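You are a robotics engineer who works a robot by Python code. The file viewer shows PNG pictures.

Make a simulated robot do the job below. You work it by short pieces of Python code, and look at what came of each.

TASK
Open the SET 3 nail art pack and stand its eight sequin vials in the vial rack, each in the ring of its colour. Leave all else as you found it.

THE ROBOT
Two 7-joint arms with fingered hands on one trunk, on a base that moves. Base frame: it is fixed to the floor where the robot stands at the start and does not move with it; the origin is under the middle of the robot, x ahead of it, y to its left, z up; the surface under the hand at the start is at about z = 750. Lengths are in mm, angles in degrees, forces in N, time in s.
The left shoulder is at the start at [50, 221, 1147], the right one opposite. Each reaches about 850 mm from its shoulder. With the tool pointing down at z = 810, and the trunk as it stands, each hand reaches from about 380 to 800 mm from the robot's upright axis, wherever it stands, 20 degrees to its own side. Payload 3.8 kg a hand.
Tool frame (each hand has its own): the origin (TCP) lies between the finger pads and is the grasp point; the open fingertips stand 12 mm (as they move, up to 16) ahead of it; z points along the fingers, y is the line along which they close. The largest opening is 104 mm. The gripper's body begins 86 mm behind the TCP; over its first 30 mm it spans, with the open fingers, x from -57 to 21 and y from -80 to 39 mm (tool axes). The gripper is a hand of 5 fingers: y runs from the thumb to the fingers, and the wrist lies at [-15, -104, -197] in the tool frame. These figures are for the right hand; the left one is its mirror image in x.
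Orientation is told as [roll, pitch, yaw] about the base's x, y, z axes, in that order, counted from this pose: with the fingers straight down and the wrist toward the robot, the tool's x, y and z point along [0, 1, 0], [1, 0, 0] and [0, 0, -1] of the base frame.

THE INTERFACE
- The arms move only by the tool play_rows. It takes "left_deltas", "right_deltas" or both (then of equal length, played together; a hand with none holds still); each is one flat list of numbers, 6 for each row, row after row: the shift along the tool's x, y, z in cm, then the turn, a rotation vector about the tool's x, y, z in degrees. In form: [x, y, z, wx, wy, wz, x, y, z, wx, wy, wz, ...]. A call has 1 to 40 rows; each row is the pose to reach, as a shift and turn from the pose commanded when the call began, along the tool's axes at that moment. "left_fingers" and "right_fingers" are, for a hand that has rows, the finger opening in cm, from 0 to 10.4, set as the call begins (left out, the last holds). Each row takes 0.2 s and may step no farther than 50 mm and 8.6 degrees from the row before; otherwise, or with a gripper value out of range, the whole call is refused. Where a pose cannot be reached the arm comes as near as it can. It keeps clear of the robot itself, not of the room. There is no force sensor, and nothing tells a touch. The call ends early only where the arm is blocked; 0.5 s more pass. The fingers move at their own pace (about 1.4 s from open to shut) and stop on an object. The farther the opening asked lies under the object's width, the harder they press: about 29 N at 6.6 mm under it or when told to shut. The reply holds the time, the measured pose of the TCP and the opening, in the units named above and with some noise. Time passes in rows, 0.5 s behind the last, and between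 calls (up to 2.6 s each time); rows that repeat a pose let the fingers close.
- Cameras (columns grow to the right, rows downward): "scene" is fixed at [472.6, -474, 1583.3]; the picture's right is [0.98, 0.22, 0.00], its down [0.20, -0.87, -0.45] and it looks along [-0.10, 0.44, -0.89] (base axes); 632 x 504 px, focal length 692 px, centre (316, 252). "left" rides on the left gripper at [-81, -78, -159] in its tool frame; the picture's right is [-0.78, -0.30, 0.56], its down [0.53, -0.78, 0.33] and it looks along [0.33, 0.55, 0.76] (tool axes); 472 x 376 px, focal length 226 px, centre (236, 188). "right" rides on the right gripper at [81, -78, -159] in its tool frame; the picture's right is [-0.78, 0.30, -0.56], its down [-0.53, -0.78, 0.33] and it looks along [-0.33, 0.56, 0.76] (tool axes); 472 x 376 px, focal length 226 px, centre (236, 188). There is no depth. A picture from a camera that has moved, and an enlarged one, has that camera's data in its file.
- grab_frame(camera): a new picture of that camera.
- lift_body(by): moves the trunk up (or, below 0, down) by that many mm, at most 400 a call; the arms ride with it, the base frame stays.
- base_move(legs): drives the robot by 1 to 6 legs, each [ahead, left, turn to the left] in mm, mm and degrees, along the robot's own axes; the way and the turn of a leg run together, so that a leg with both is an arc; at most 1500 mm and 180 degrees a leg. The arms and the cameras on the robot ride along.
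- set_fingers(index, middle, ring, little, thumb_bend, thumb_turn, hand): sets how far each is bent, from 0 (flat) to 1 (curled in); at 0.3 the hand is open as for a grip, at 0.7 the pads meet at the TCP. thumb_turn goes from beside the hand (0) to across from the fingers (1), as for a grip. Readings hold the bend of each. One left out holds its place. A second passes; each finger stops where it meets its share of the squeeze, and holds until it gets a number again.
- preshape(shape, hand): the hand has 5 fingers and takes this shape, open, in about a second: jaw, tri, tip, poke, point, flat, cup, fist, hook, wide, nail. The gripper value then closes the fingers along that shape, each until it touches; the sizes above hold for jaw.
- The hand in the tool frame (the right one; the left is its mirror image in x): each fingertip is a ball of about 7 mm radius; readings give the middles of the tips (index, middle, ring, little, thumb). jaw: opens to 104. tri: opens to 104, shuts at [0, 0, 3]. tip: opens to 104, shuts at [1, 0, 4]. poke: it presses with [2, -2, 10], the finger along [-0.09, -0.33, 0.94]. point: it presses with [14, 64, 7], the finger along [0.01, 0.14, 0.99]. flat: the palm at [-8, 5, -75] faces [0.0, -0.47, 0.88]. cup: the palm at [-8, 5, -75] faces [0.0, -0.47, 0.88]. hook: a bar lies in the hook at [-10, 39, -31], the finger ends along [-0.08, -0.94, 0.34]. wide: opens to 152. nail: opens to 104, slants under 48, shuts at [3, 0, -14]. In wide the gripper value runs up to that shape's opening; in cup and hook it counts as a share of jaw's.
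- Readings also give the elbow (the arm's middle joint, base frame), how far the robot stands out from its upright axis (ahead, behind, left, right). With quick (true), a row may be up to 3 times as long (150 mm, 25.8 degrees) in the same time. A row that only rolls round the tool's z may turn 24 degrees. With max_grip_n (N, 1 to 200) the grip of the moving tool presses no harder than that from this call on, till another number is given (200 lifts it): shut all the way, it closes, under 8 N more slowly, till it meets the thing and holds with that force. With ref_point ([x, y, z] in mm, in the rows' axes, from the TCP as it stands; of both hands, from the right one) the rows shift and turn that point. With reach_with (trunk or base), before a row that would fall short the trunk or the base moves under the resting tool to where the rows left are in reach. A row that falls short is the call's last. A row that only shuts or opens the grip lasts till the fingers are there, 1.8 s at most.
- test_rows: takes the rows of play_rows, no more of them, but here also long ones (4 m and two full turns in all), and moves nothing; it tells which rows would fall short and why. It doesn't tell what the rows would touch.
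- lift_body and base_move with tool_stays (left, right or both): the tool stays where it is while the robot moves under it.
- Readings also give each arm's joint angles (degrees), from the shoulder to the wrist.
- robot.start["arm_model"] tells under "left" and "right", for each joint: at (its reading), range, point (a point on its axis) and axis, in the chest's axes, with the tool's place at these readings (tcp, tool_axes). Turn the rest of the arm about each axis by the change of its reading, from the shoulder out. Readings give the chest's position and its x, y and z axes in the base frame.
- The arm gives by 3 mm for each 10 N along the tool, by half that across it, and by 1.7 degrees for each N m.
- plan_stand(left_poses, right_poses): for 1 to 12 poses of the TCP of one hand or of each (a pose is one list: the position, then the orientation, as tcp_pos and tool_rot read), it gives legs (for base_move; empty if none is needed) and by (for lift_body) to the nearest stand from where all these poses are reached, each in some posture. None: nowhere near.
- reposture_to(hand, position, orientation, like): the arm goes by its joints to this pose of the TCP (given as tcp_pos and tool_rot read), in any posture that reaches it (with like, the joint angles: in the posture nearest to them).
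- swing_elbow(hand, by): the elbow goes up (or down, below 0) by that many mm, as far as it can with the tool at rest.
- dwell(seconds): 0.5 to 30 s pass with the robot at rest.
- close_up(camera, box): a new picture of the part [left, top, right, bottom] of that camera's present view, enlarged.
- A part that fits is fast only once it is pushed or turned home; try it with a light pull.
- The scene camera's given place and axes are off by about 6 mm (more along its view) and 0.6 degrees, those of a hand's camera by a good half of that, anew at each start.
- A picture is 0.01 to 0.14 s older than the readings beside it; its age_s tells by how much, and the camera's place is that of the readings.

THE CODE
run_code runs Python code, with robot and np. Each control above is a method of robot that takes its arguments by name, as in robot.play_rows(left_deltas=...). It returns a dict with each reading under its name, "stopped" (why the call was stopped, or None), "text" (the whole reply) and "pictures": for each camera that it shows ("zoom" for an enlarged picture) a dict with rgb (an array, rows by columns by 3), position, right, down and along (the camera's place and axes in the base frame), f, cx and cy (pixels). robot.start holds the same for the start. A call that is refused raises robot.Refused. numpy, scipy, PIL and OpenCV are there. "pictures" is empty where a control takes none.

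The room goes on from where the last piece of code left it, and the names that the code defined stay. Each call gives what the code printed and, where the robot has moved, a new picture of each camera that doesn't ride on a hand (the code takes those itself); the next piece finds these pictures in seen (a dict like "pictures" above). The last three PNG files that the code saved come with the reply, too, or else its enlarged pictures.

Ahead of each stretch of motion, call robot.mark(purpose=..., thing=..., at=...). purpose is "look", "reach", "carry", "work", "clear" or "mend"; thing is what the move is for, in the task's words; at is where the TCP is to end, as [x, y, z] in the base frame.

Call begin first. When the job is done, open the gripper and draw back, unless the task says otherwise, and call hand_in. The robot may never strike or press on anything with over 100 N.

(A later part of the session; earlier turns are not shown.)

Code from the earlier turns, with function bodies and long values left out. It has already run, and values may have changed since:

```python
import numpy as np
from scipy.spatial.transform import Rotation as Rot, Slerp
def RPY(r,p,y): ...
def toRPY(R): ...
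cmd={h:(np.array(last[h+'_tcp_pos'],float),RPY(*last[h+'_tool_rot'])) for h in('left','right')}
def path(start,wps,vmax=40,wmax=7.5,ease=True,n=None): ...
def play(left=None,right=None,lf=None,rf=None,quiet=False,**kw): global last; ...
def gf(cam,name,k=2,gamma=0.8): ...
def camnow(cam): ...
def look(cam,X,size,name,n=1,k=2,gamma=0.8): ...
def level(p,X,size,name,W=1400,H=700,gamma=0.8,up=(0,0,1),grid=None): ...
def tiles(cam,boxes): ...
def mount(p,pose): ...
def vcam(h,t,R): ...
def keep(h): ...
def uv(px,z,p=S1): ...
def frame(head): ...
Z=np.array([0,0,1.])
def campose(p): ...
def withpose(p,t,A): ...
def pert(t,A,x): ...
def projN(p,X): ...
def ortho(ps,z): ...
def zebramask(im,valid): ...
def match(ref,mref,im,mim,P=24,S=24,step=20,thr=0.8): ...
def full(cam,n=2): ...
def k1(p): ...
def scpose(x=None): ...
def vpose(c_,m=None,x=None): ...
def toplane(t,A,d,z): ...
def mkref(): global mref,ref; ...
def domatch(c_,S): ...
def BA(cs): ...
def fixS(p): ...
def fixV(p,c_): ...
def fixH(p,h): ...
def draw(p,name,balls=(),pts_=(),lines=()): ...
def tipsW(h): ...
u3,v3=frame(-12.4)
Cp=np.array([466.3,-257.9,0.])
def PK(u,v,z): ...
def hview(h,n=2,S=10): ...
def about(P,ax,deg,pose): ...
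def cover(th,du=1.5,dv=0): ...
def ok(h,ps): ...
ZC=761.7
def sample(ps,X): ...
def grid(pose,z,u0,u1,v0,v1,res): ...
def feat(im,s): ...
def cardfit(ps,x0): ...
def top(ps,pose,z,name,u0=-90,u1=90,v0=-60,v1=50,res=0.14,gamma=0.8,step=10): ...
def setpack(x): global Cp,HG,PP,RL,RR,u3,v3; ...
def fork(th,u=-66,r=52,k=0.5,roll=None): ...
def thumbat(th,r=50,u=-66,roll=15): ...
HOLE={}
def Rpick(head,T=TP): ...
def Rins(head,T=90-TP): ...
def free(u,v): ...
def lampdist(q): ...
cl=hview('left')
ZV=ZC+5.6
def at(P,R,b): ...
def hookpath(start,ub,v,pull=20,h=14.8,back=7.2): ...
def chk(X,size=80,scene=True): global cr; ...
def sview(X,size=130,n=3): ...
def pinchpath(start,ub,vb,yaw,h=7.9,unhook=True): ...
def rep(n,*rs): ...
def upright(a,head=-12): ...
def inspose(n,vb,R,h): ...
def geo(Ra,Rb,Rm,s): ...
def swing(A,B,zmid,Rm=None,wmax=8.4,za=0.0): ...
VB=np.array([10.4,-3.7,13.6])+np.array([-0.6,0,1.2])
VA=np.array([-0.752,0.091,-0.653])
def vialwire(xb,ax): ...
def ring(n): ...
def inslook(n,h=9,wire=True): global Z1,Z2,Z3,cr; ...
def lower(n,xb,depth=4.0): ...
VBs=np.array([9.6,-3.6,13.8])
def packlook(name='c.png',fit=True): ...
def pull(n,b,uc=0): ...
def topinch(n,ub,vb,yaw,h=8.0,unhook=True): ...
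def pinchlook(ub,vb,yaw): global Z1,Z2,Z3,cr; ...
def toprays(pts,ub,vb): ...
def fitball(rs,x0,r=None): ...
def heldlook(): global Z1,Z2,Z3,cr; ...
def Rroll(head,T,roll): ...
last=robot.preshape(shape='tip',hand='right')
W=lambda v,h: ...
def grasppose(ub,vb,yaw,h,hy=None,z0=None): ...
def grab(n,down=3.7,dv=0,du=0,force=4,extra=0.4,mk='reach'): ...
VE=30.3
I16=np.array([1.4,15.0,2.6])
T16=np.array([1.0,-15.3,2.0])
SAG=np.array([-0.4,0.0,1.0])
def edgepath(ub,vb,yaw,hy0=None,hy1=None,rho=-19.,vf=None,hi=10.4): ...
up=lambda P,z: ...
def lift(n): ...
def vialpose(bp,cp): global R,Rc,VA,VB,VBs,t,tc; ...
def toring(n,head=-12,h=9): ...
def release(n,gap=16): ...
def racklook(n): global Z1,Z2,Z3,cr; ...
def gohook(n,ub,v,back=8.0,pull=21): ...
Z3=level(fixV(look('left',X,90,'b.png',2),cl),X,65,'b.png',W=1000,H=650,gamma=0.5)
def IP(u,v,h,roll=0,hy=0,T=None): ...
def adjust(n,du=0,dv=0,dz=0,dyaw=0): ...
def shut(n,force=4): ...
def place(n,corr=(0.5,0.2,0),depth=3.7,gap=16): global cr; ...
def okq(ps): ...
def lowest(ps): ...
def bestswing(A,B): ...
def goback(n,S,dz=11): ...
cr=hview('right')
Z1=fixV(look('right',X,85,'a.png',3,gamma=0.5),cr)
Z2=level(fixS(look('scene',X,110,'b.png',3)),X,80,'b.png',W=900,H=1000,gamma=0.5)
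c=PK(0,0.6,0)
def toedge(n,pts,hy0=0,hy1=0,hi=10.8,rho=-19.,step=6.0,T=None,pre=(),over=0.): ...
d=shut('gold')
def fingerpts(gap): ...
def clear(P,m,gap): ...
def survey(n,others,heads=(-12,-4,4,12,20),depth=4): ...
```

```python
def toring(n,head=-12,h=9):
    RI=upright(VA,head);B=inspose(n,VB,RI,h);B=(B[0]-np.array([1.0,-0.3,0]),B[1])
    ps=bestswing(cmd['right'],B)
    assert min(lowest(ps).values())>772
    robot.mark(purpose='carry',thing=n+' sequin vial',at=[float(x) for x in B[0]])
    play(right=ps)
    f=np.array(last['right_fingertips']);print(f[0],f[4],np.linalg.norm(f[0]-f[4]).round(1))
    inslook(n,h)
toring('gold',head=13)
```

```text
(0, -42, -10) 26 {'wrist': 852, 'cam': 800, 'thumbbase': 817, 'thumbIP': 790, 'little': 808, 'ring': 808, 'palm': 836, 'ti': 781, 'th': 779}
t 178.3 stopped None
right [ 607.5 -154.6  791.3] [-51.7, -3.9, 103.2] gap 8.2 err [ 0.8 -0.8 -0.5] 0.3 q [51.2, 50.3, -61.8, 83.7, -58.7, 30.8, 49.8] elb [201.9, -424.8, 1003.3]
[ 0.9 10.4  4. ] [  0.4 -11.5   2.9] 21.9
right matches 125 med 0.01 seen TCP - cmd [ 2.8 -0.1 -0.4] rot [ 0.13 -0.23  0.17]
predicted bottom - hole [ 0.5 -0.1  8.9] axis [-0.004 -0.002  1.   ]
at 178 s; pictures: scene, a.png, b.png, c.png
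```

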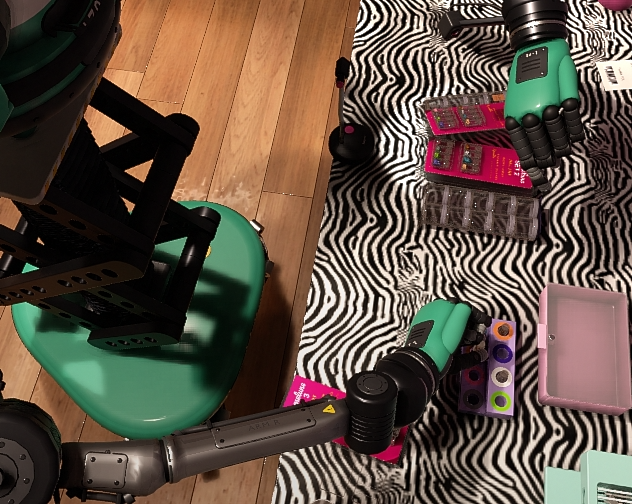

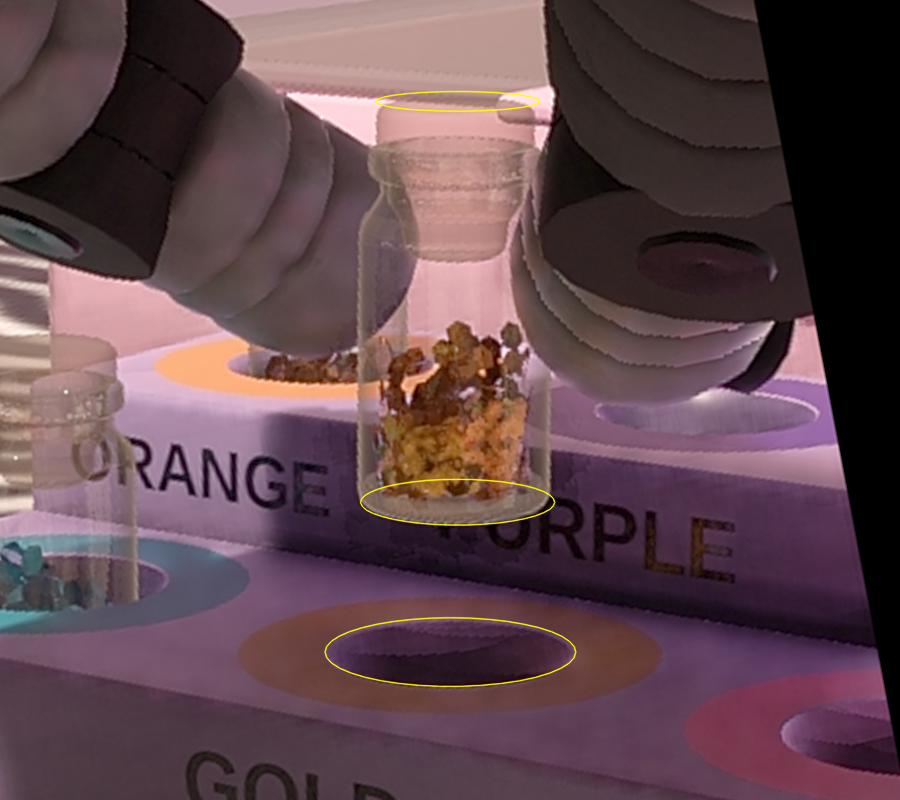

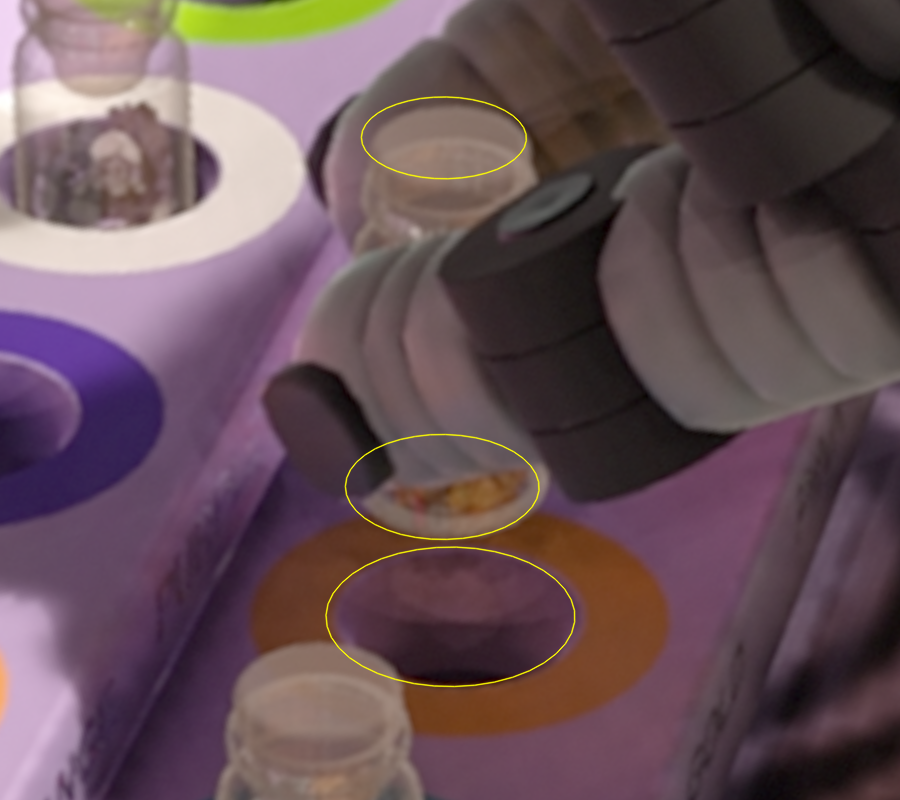

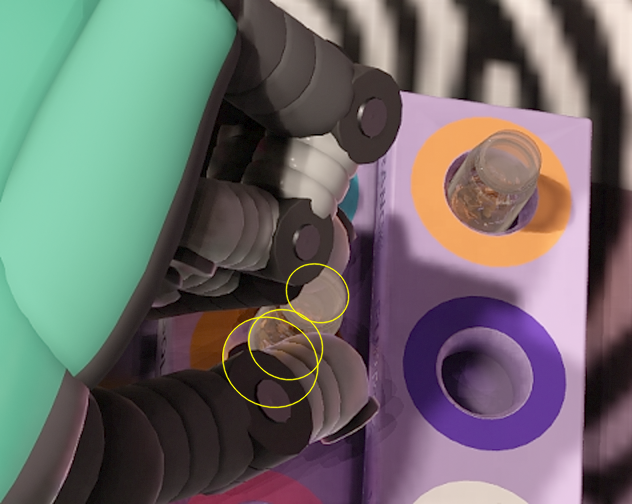

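```python
place('gold',corr=(-0.2,0.2,0),depth=4.0,gap=16)
```

```text
t 179.6 stopped None
right [ 607.5 -153.6  778.9] [-51.7, -4.0, 103.0] gap 8.2 err [1.1 0.3 0.1] 0.3 q [49.7, 49.2, -61.2, 82.2, -57.9, 30.6, 47.6] elb [200.7, -423.3, 996.3]
right matches 95 med 0.01 seen TCP - cmd [ 1.5  0.2 -0.3] rot [ 0.2  -0.16  0.06]
bottom - hole [-1.   0.2 -3.9]
t 181.5 stopped None
right [ 594.7 -155.5  793.5] [-51.7, -4.0, 103.0] gap 15.1 err [-0.1  1.7  0.7] 0.3 q [50.0, 52.9, -62.0, 87.4, -58.8, 29.3, 50.8] elb [191.5, -437.7, 1009.4]
right matches 35 med 0.02 seen TCP - cmd [1.1 0.9 0.9] rot [ 0.09 -0.23  0.01]
at 182 s; pictures: scene, b.png, a.png, c.png
```

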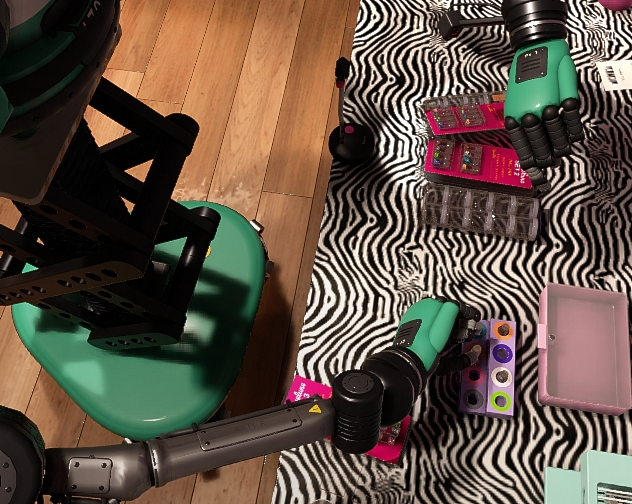

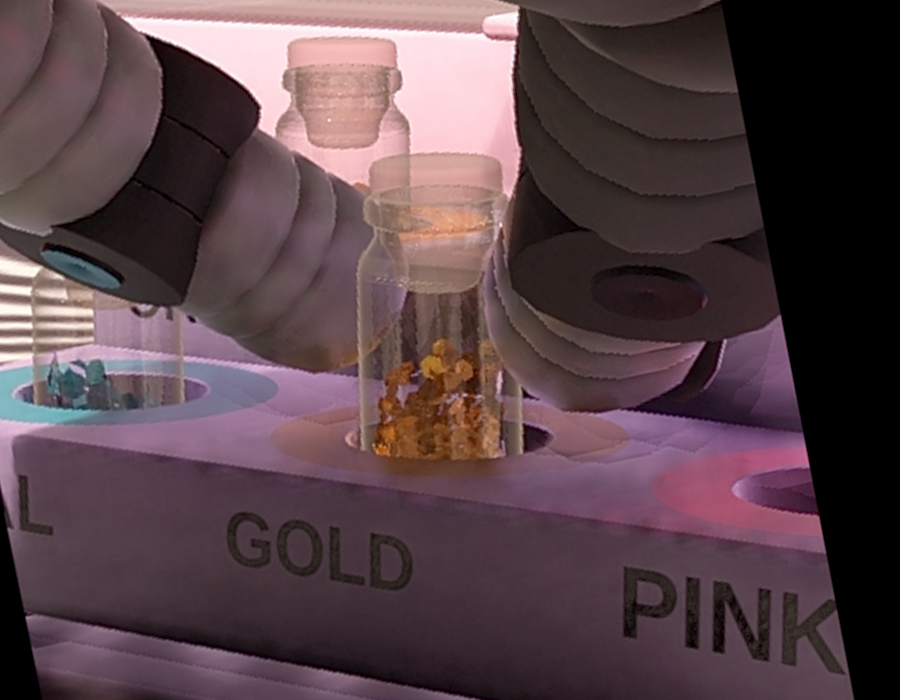

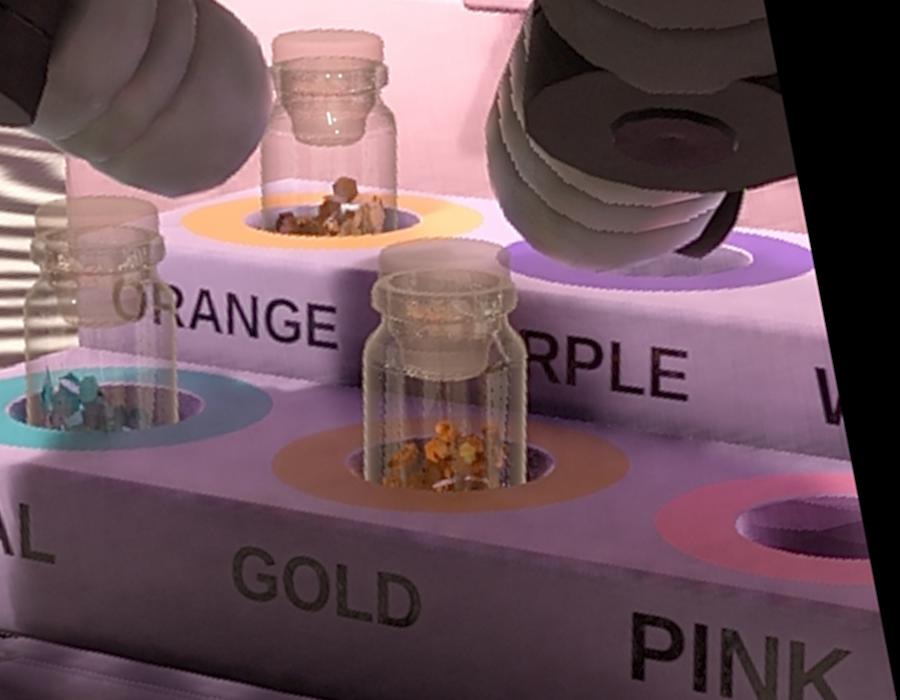

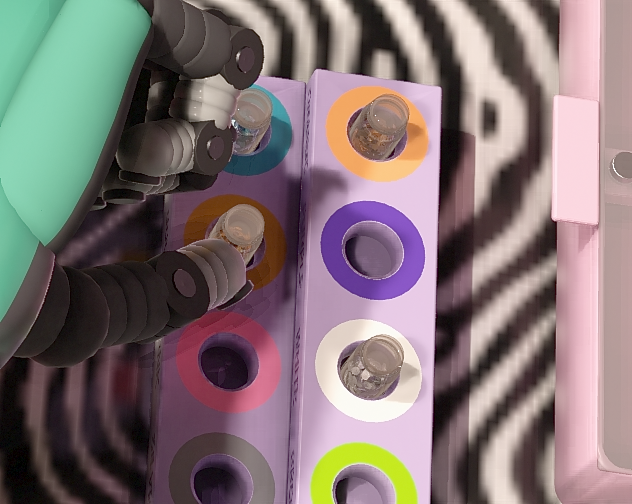

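```python
so=np.array(Z2['position']);ZT=750.4
def tolevel(P,z):
    d=P-so;return so+d*(z-so[2])/d[2]
pb=tolevel(PK(67.2,45.5-2.9,ZV),ZT+5.65);pc=tolevel(PK(44.0,45.0-2.9,ZV),ZT+5.65)
uvh=lambda x:np.round([(x-Cp)@u3,(x-Cp)@v3,x[2]-ZC],1)
print(uvh(pb),uvh(pc))
pm=(pb+pc)/2;RE=RPY(0,0,PP[2]+1);ME=np.array([1.0,-0.1,2.5])
B=at(np.array([pm[0],pm[1],ZT+8.5+22])+SAG,RE,ME)
nxt=[at(PK(8,22,ZC+20),RE,ME)];nxt+=path(nxt[0],[IP(7,7,22)],wmax=25)
A=cmd['right']
def swing2(A,B,Rm,zmid):
    return swing(A,B,zmid,Rm=Rm)
for Rm in [None,(-20,-25,50),(-15,-35,45),(-10,-45,40),(0,-50,30),(-25,-45,45),(0,-56,10),(-35,-20,45),(-30,0,48)]:
    M=A[1]@Rot.from_rotvec(Rot.from_matrix(A[1].T@B[1]).as_rotvec()*0.5).as_matrix() if Rm is None else RPY(*Rm)
    ps=swing(A,B,828,Rm=M);print(Rm,np.round(toRPY(M)),len(ps),okq(ps)[0],okq(ps+nxt)[0],min(lowest(ps).values()))
```

```text
[67.6 45.9 -5.7] [44.1 45.4 -5.7]
None [-25. -15.  48.] 15 True False 772
(-20, -25, 50) [-20. -25.  50.] 16 True False 772
(-15, -35, 45) [-15. -35.  45.] 17 True True 772
(-10, -45, 40) [-10. -45.  40.] 18 True True 772
(0, -50, 30) [ -0. -50.  30.] 20 True True 772
(-25, -45, 45) [-25. -45.  45.] 17 True True 772
(0, -56, 10) [ -0. -56.  10.] 23 True True 772
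(-35, -20, 45) [-35. -20.  45.] 16 True True 772
(-30, 0, 48) [-30.   0.  48.] 16 True False 772
at 182 s; pictures: scene
```

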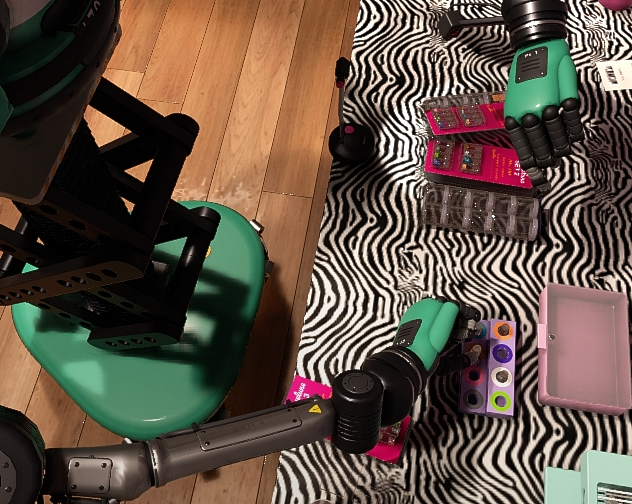

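```python
ps=swing(A,B,828,Rm=RPY(-22,-43,45));print(len(ps),lowest(ps))
assert okq(ps+nxt)[0]
robot.mark(purpose='mend',thing='purple sequin vial',at=[float(x) for x in B[0]])
play(right=ps,rf=32)
cr=hview('right');X=pm
Z1=fixV(look('right',X+Z*10,85,'a.png',3,gamma=0.5),cr)
Z3=level(fixV(look('left',X+Z*10,110,'b.png',3),cl),X+Z*10,85,'b.png',W=1000,H=750,gamma=0.5)
ps_=sview(PK(50,30,760),130,3);top([ps_],PP,ZT+5.65,'c.png',15,95,0,70,0.08,0.55,step=5)
t,R=cr['tcp'];f=np.array(last['right_fingertips']);print('index',uvh(t+R@f[0]),'thumb',uvh(t+R@f[4]))
```

```text
17 {'wrist': 848, 'cam': 806, 'thumbbase': 823, 'thumbIP': 792, 'little': 823, 'ring': 808, 'palm': 869, 'ti': 772, 'th': 773}
t 185.3 stopped None
right [ 526.9 -232.5  784. ] [0.2, 0.1, -6.2] gap 29.8 err [-0.8  0.2 -0.4] 0.3 q [39.6, 54.1, -48.5, 109.9, 28.4, -67.4, 55.8] elb [167.2, -445.9, 994.4]
right matches 95 med 0.02 seen TCP - cmd [-0.5 -0.6 -0.9] rot [ 0.29 -0.04  0.24]
index [78.6 44.3 17.8] thumb [31.5 43.6 18.1]
at 185 s; pictures: scene, a.png, b.png, c.png
```

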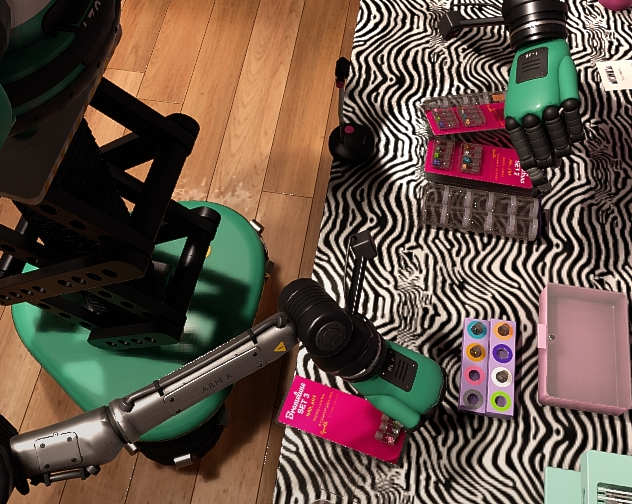

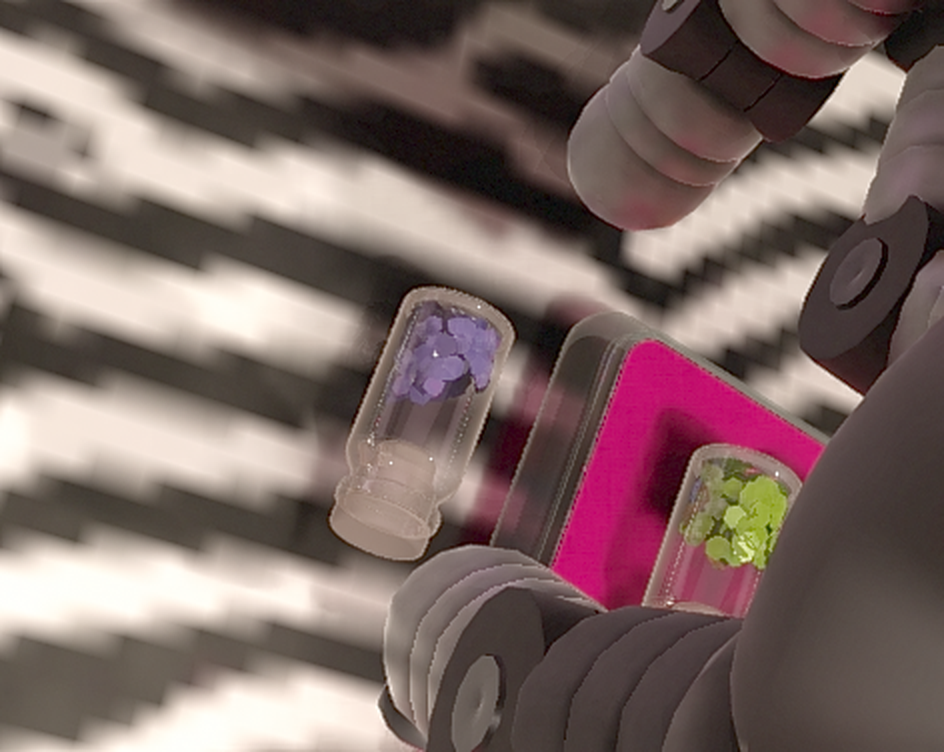

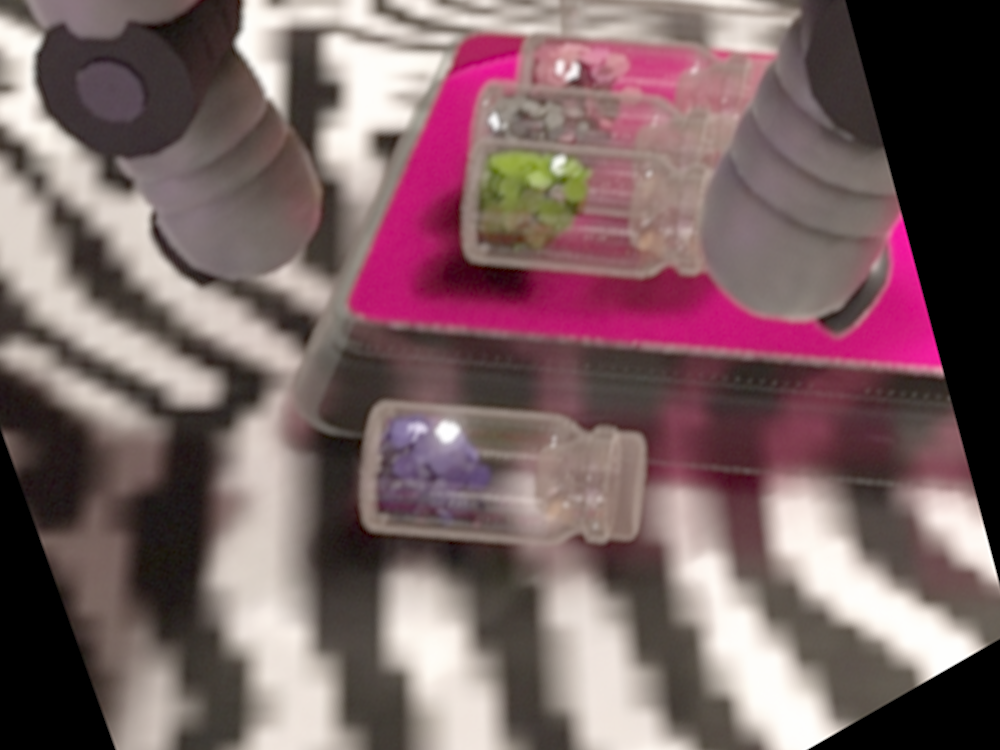

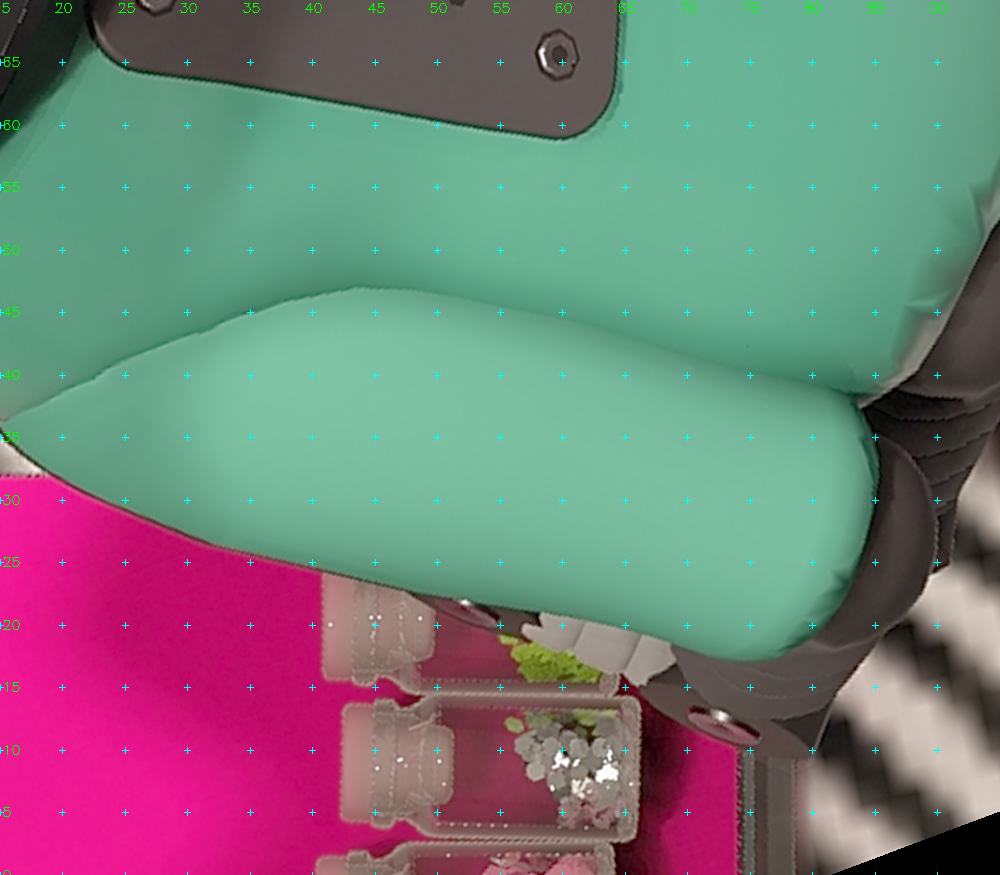

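```python
t,R=cr['tcp'];tc,Rc=cmd['right']
xb=rep('bottom',(Z1,464,310),(Z3,370,466));xc=rep('cap',(Z1,376,535),(Z3,642,487))
xi=rep('index',(Z1,645,155),(Z3,248,205));xt=rep('thumb',(Z1,470,632),(Z3,790,238))
print(uvh(xb),uvh(xc),uvh(xi),uvh(xt))
```

```text
bottom [ 539.7 -232.7  756.3] [0.4, 0.4] tool(seen) [ 1.8 12.4 27.2] tool(cmd) [ 1.4 11.9 28.1]
cap [ 516.3 -229.9  756.7] [0.5, 0.5] tool(seen) [  2.1 -11.2  26.8] tool(cmd) [  1.5 -11.6  27.7]
index [ 550.1 -234.4  780.7] [0.7, 0.7] tool(seen) [ 1.4 22.9  2.8] tool(cmd) [ 0.8 22.4  3.7]
thumb [ 504.5 -228.3  782. ] [0.6, 0.6] tool(seen) [  2.5 -23.1   1.5] tool(cmd) [  1.8 -23.5   2.4]
[67.5 46.2 -5.4] [43.9 45.9 -5. ] [78.  45.8 19. ] [32.  46.  20.3]
at 185 s; pictures: none, as the robot has not moved
```

```python
t0,R0=cmd['right'];t1=t0+u3*0.7+v3*0.1
ps=[(t1-Z*z,R0) for z in(5,13,19.5,22.8)]
assert ok('right',ps)
robot.mark(purpose='mend',thing='purple sequin vial',at=[float(x) for x in ps[-1][0]])
play(right=ps)
play(right=[cmd['right']]*2,rf=0,max_grip_n=4)
f=np.array(last['right_fingertips']);print(f[0],f[4],np.linalg.norm(f[0]-f[4]).round(1),last['right_bend'])
cr=hview('right');X=pm
Z1=fixV(look('right',X,65,'a.png',2,gamma=0.5),cr)
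Z3=level(fixV(look('left',X+Z*4,90,'b.png',2),cl),X+Z*4,65,'b.png',W=1000,H=650,gamma=0.5)
```

```text
t 186.3 stopped None
right [ 528.4 -232.5  762.8] [0.2, -0.1, -6.5] gap 29.9 err [-0.   0.2  1.2] 0.2 q [39.2, 53.0, -50.7, 107.3, 26.1, -64.9, 57.2] elb [164.2, -442.5, 987.1]
t 187.9 stopped None
right [ 528.6 -232.3  762.8] [0.2, -0.2, -6.5] gap 17.6 err [0.2 0.4 1.2] 0.3 q [39.1, 53.0, -50.7, 107.3, 25.9, -64.7, 57.3] elb [165.8, -440.5, 989.4]
[-0.2 15.6  4. ] [ -0.3 -17.9   3.7] 33.5 [0.62, 0.97, 0.99, 1.0, 0.63, 1.0]
right matches 70 med 0.02 seen TCP - cmd [ 0.1  0.1 -0.2] rot [ 0.24 -0.26 -0.16]
at 188 s; pictures: scene, a.png, b.png
```

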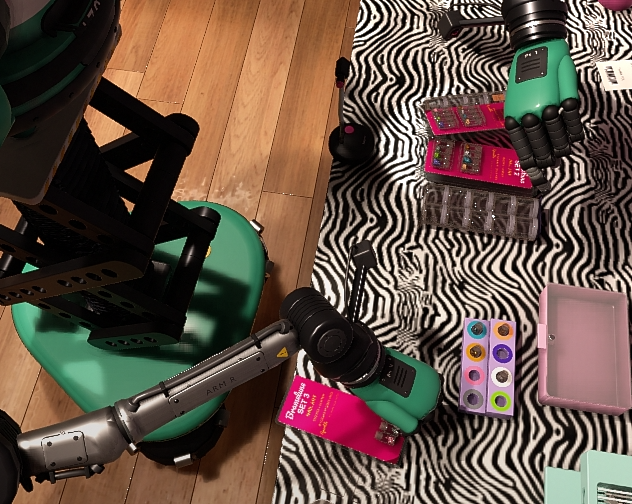

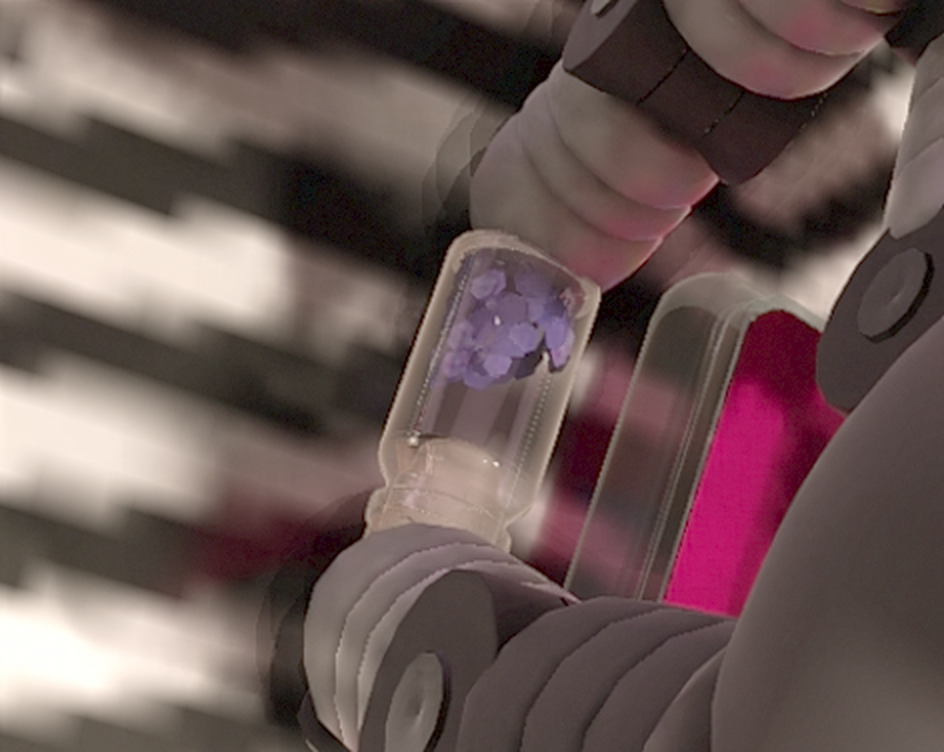

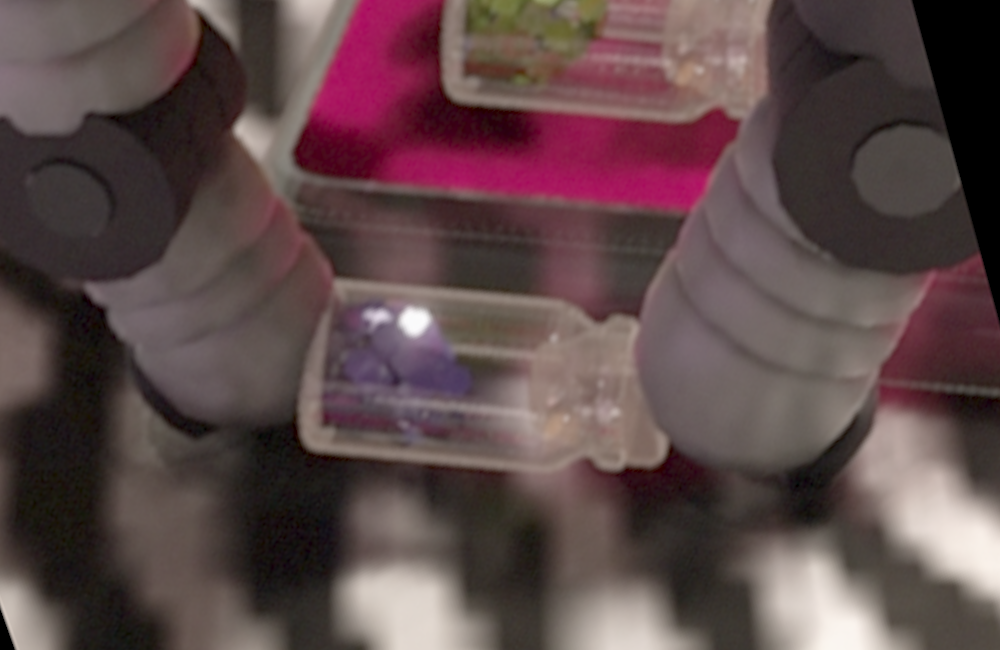

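```python
t0,R0=cmd['right'];D=lambda u,v,z:(t0+u3*(u-55.7)+v3*(v-46.05)+Z*z,R0)
robot.mark(purpose='mend',thing='purple sequin vial',at=[float(x) for x in D(8.5,22,11.5)[0]])
play(right=[D(55.7,46,3),D(55,46,10),D(53,45.5,16)])
f=np.array(last['right_fingertips']);d=np.linalg.norm(f[0]-f[4]);print(d)
cr=hview('right');t,R=cr['tcp'];X=t+R@np.array([1,0,5.])
Z1=fixV(look('right',X,65,'a.png',2,gamma=0.5),cr)
Z3=level(fixV(look('left',X,90,'b.png',2),cl),X,65,'b.png',W=1000,H=650,gamma=0.5)
```

```text
t 188.9 stopped None
right [ 525.4 -232.9  777.3] [0.2, -0.1, -6.5] gap 17.9 err [-0.3 -0.  -0.3] 0.2 q [39.5, 54.3, -49.7, 109.6, 27.3, -66.5, 57.2] elb [164.6, -444.3, 998.1]
33.50149250406614
right matches 87 med 0.03 seen TCP - cmd [-0.7 -0.9 -2.3] rot [ 0.25 -0.15 -0.14]
at 192 s; pictures: scene, a.png, b.png
```

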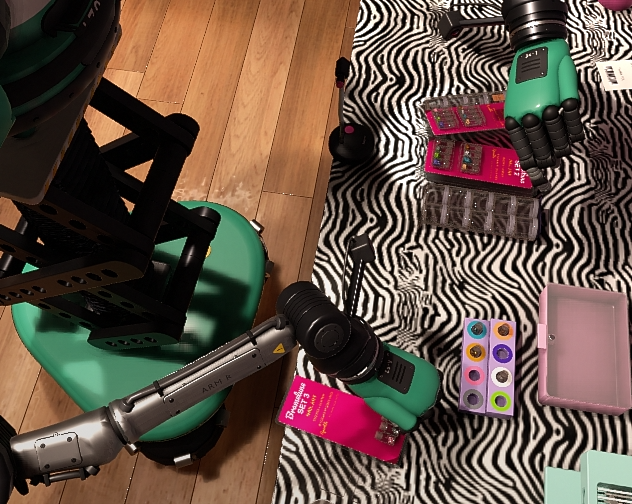

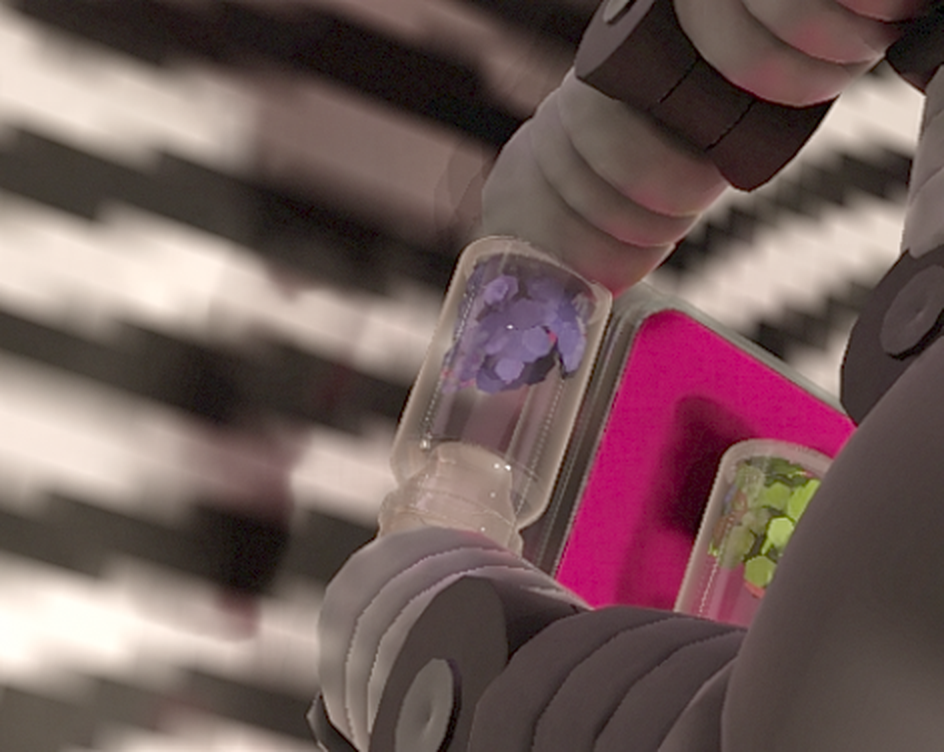

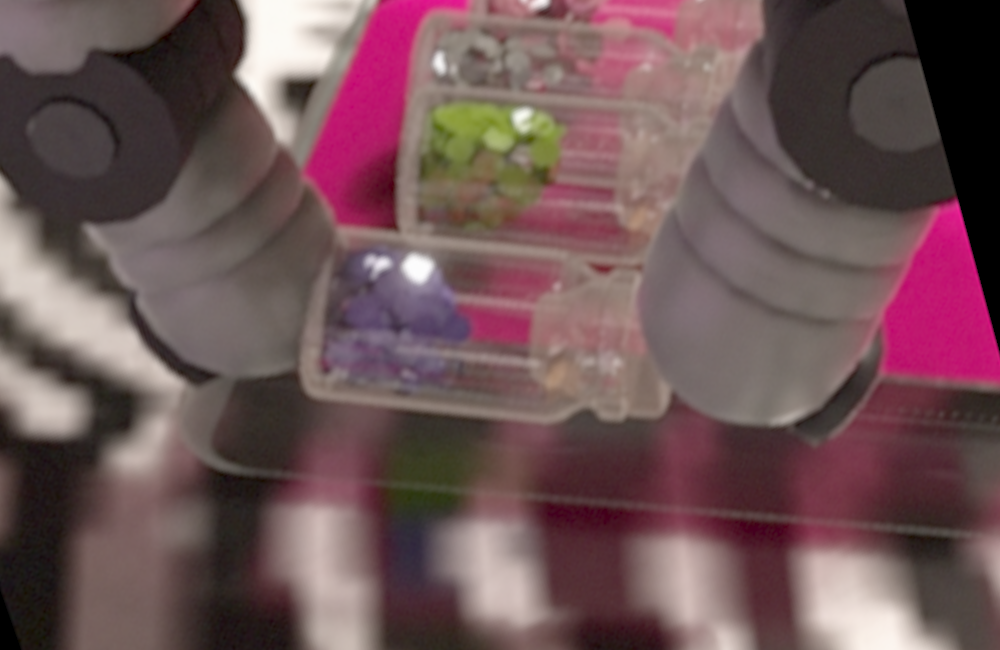

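```python
ps=[D(46,44.5,19),D(33,40,20.5),D(19,31.5,20),D(11,25,17),D(9.5,23.2,13.3),D(9.5,23,11.7)]
assert ok('right',ps)
robot.mark(purpose='mend',thing='purple sequin vial',at=[float(x) for x in ps[-1][0]])
play(right=ps)
cr=hview('right');t,R=cr['tcp'];X=t+R@np.array([1,0,5.])
Z1=fixV(look('right',X,65,'a.png',2,gamma=0.5),cr)
Z3=level(fixV(look('left',X,90,'b.png',2),cl),X,65,'b.png',W=1000,H=650,gamma=0.5)
print(uvh(t+R@np.array([2.0,0,5.6])))
```

```text
t 193.9 stopped None
right [ 481.6 -249.6  773.3] [0.2, -0.1, -6.5] gap 15.5 err [ 2. -0. -0.] 0.2 q [32.7, 63.0, -48.1, 118.6, 26.3, -64.3, 62.2] elb [132.5, -472.8, 1013.1]
right matches 123 med 0.02 seen TCP - cmd [ 0.7 -0.3 -0.4] rot [ 0.22 -0.18 -0.14]
[10.8 23.5  5.6]
at 194 s; pictures: scene, a.png, b.png
```

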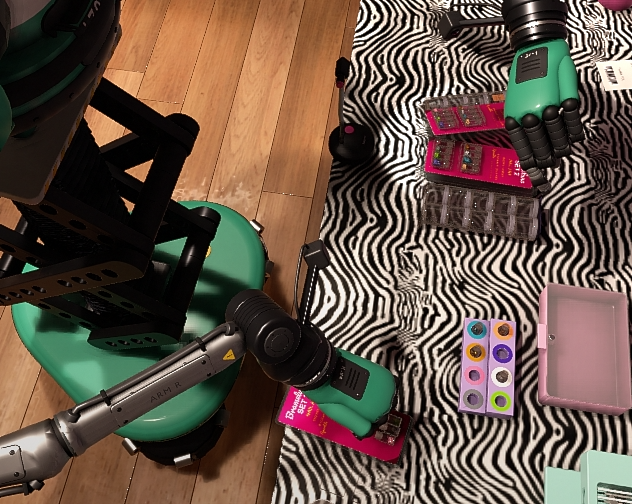

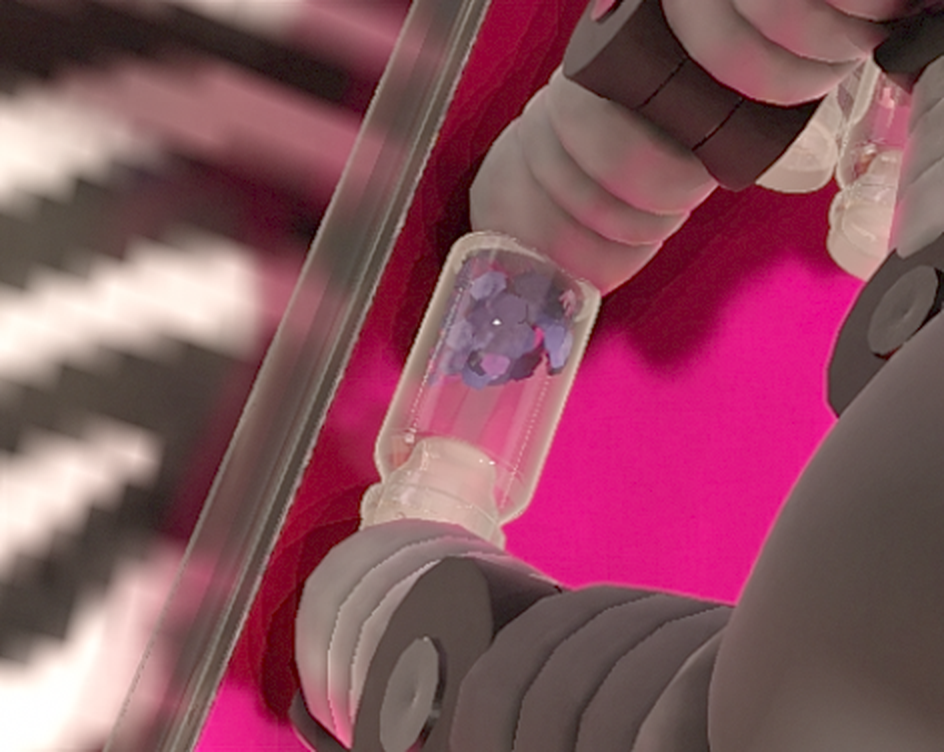

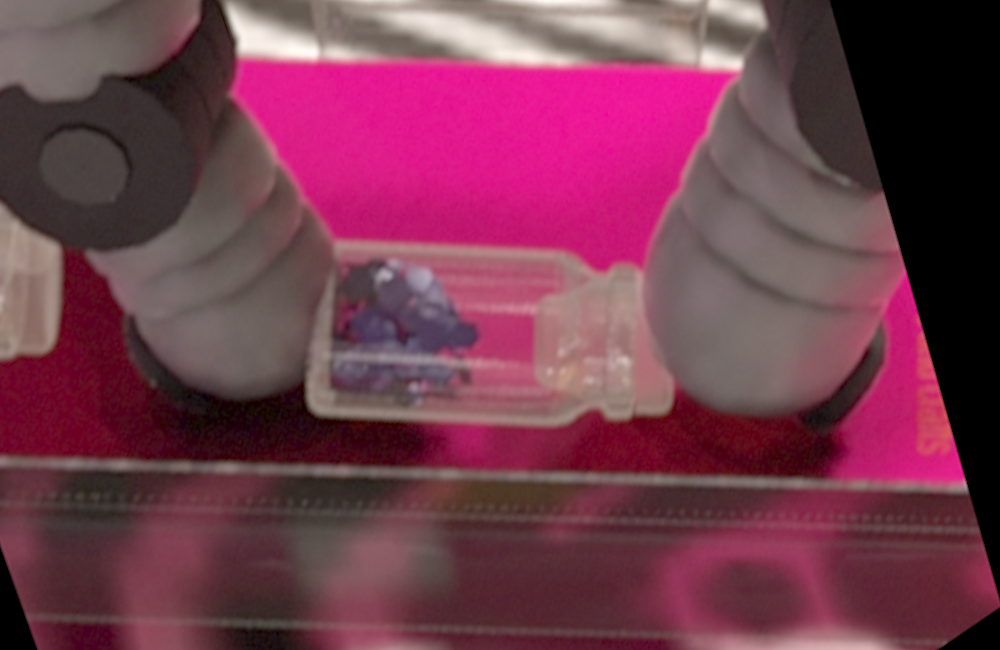

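```python
def letgo(n,gap=27):
    t,R=cmd['right']
    robot.mark(purpose='clear',thing=n+' sequin vial',at=[float(x) for x in t+Z*13])
    play(right=[(t,R),(t+Z*3,R),(t+Z*9,R),(t+Z*13,R)],rf=gap)
def turnto(n,S,dz=11,rise=4):
    A=cmd['right'];B=(S[0]+Z*dz,S[1]);ps=path(A,[B],wmax=8.0)
    k=len(ps);ps=[(p+Z*rise*np.sin(np.pi*(i+1)/k),R) for i,(p,R) in enumerate(ps)]
    print(k,lowest(ps));assert ok('right',ps)
    robot.mark(purpose='reach',thing=n+' sequin vial',at=[float(x) for x in S[0]])
    play(right=ps,rf=16)
def cardlook(u=20):
    global cr
    cr=hview('right');t,R=cr['tcp'];print('index',uvh(t+R@I16),'thumb',uvh(t+R@T16))
    ps_=sview(PK(u,8,765),120,3);top([ps_],PP,ZV,'c.png',u-40,u+45,-25,50,0.08,0.6,step=5)
letgo('purple')
S=IP(8.5,9,11.0,0,0)
turnto('purple',S);cardlook(20)
```

```text
t 196.0 stopped None
right [ 480.  -249.2  787.3] [0.2, -0.1, -6.5] gap 26.0 err [0.4 0.4 1. ] 0.2 q [33.3, 63.8, -47.3, 119.9, 27.9, -65.6, 61.8] elb [130.0, -471.2, 1019.1]
14 {'wrist': 883, 'cam': 924, 'thumbbase': 828, 'thumbIP': 790, 'little': 783, 'ring': 784, 'palm': 822, 'ti': 775, 'th': 775}
t 199.3 stopped None
right [ 476.7 -246.1  785.8] [38.2, 0.2, -97.6] gap 14.6 err [ 1.4  0.6 -0.1] 0.3 q [19.5, 31.0, -40.7, 114.6, -20.8, -108.8, 144.0] elb [122.5, -354.3, 894.9]
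right matches 50 med 0.02 seen TCP - cmd [ 0.8  1.1 -1.8] rot [ 0.16 -0.11 -0.12]
index [ 8.7 10.1 21.2] thumb [ 8.1 40.4 21.5]
at 199 s; pictures: scene, c.png
```

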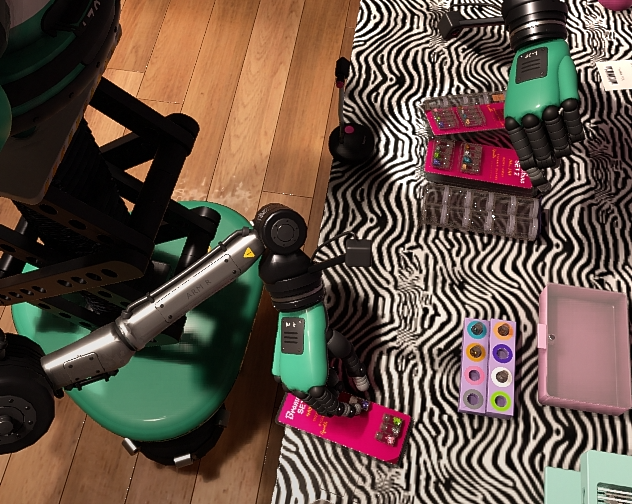

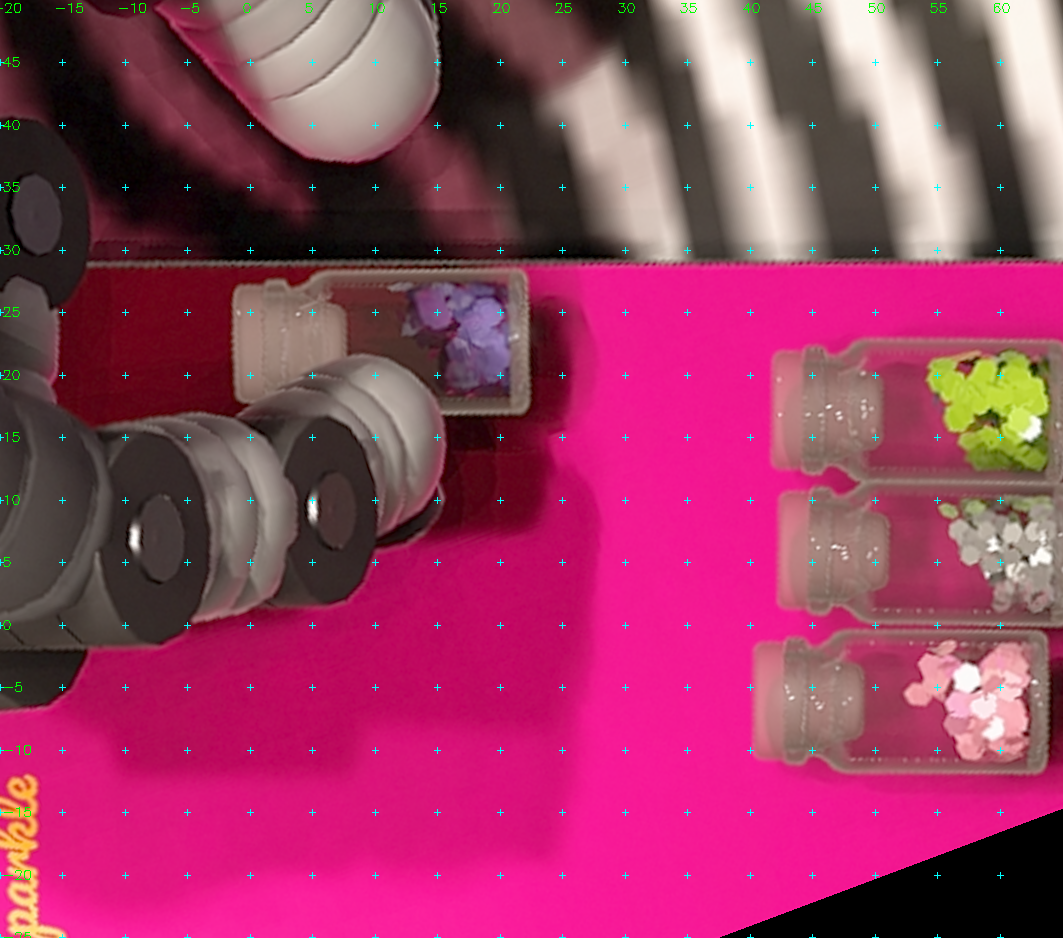

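```python
toedge('purple',[(7.8,7.8),7.8],pre=[IP(7.9,8,16.5,-1),IP(7.8,7.8,12.2,-3)],over=0.3)
pinchlook(22,30,0)
```

```text
t 200.9 stopped None
right [ 476.  -240.5  770.1] [38.1, -19.1, -97.5] gap 14.6 err [ 0.6 -0.4  0.3] 0.1 q [17.4, 19.1, -42.4, 101.5, -46.6, -109.3, 132.2] elb [118.9, -297.9, 872.0]
right matches 51 med 0.01 seen TCP - cmd [ 1.1  0.2 -1.3] rot [-0.11 -0.1   0.03]
index [ 8.5 15.6  9.1] thumb [ 7.6 45.5 -0.6] apart 31.5 gap 14.6
at 201 s; pictures: scene, b.png, c.png, a.png
```

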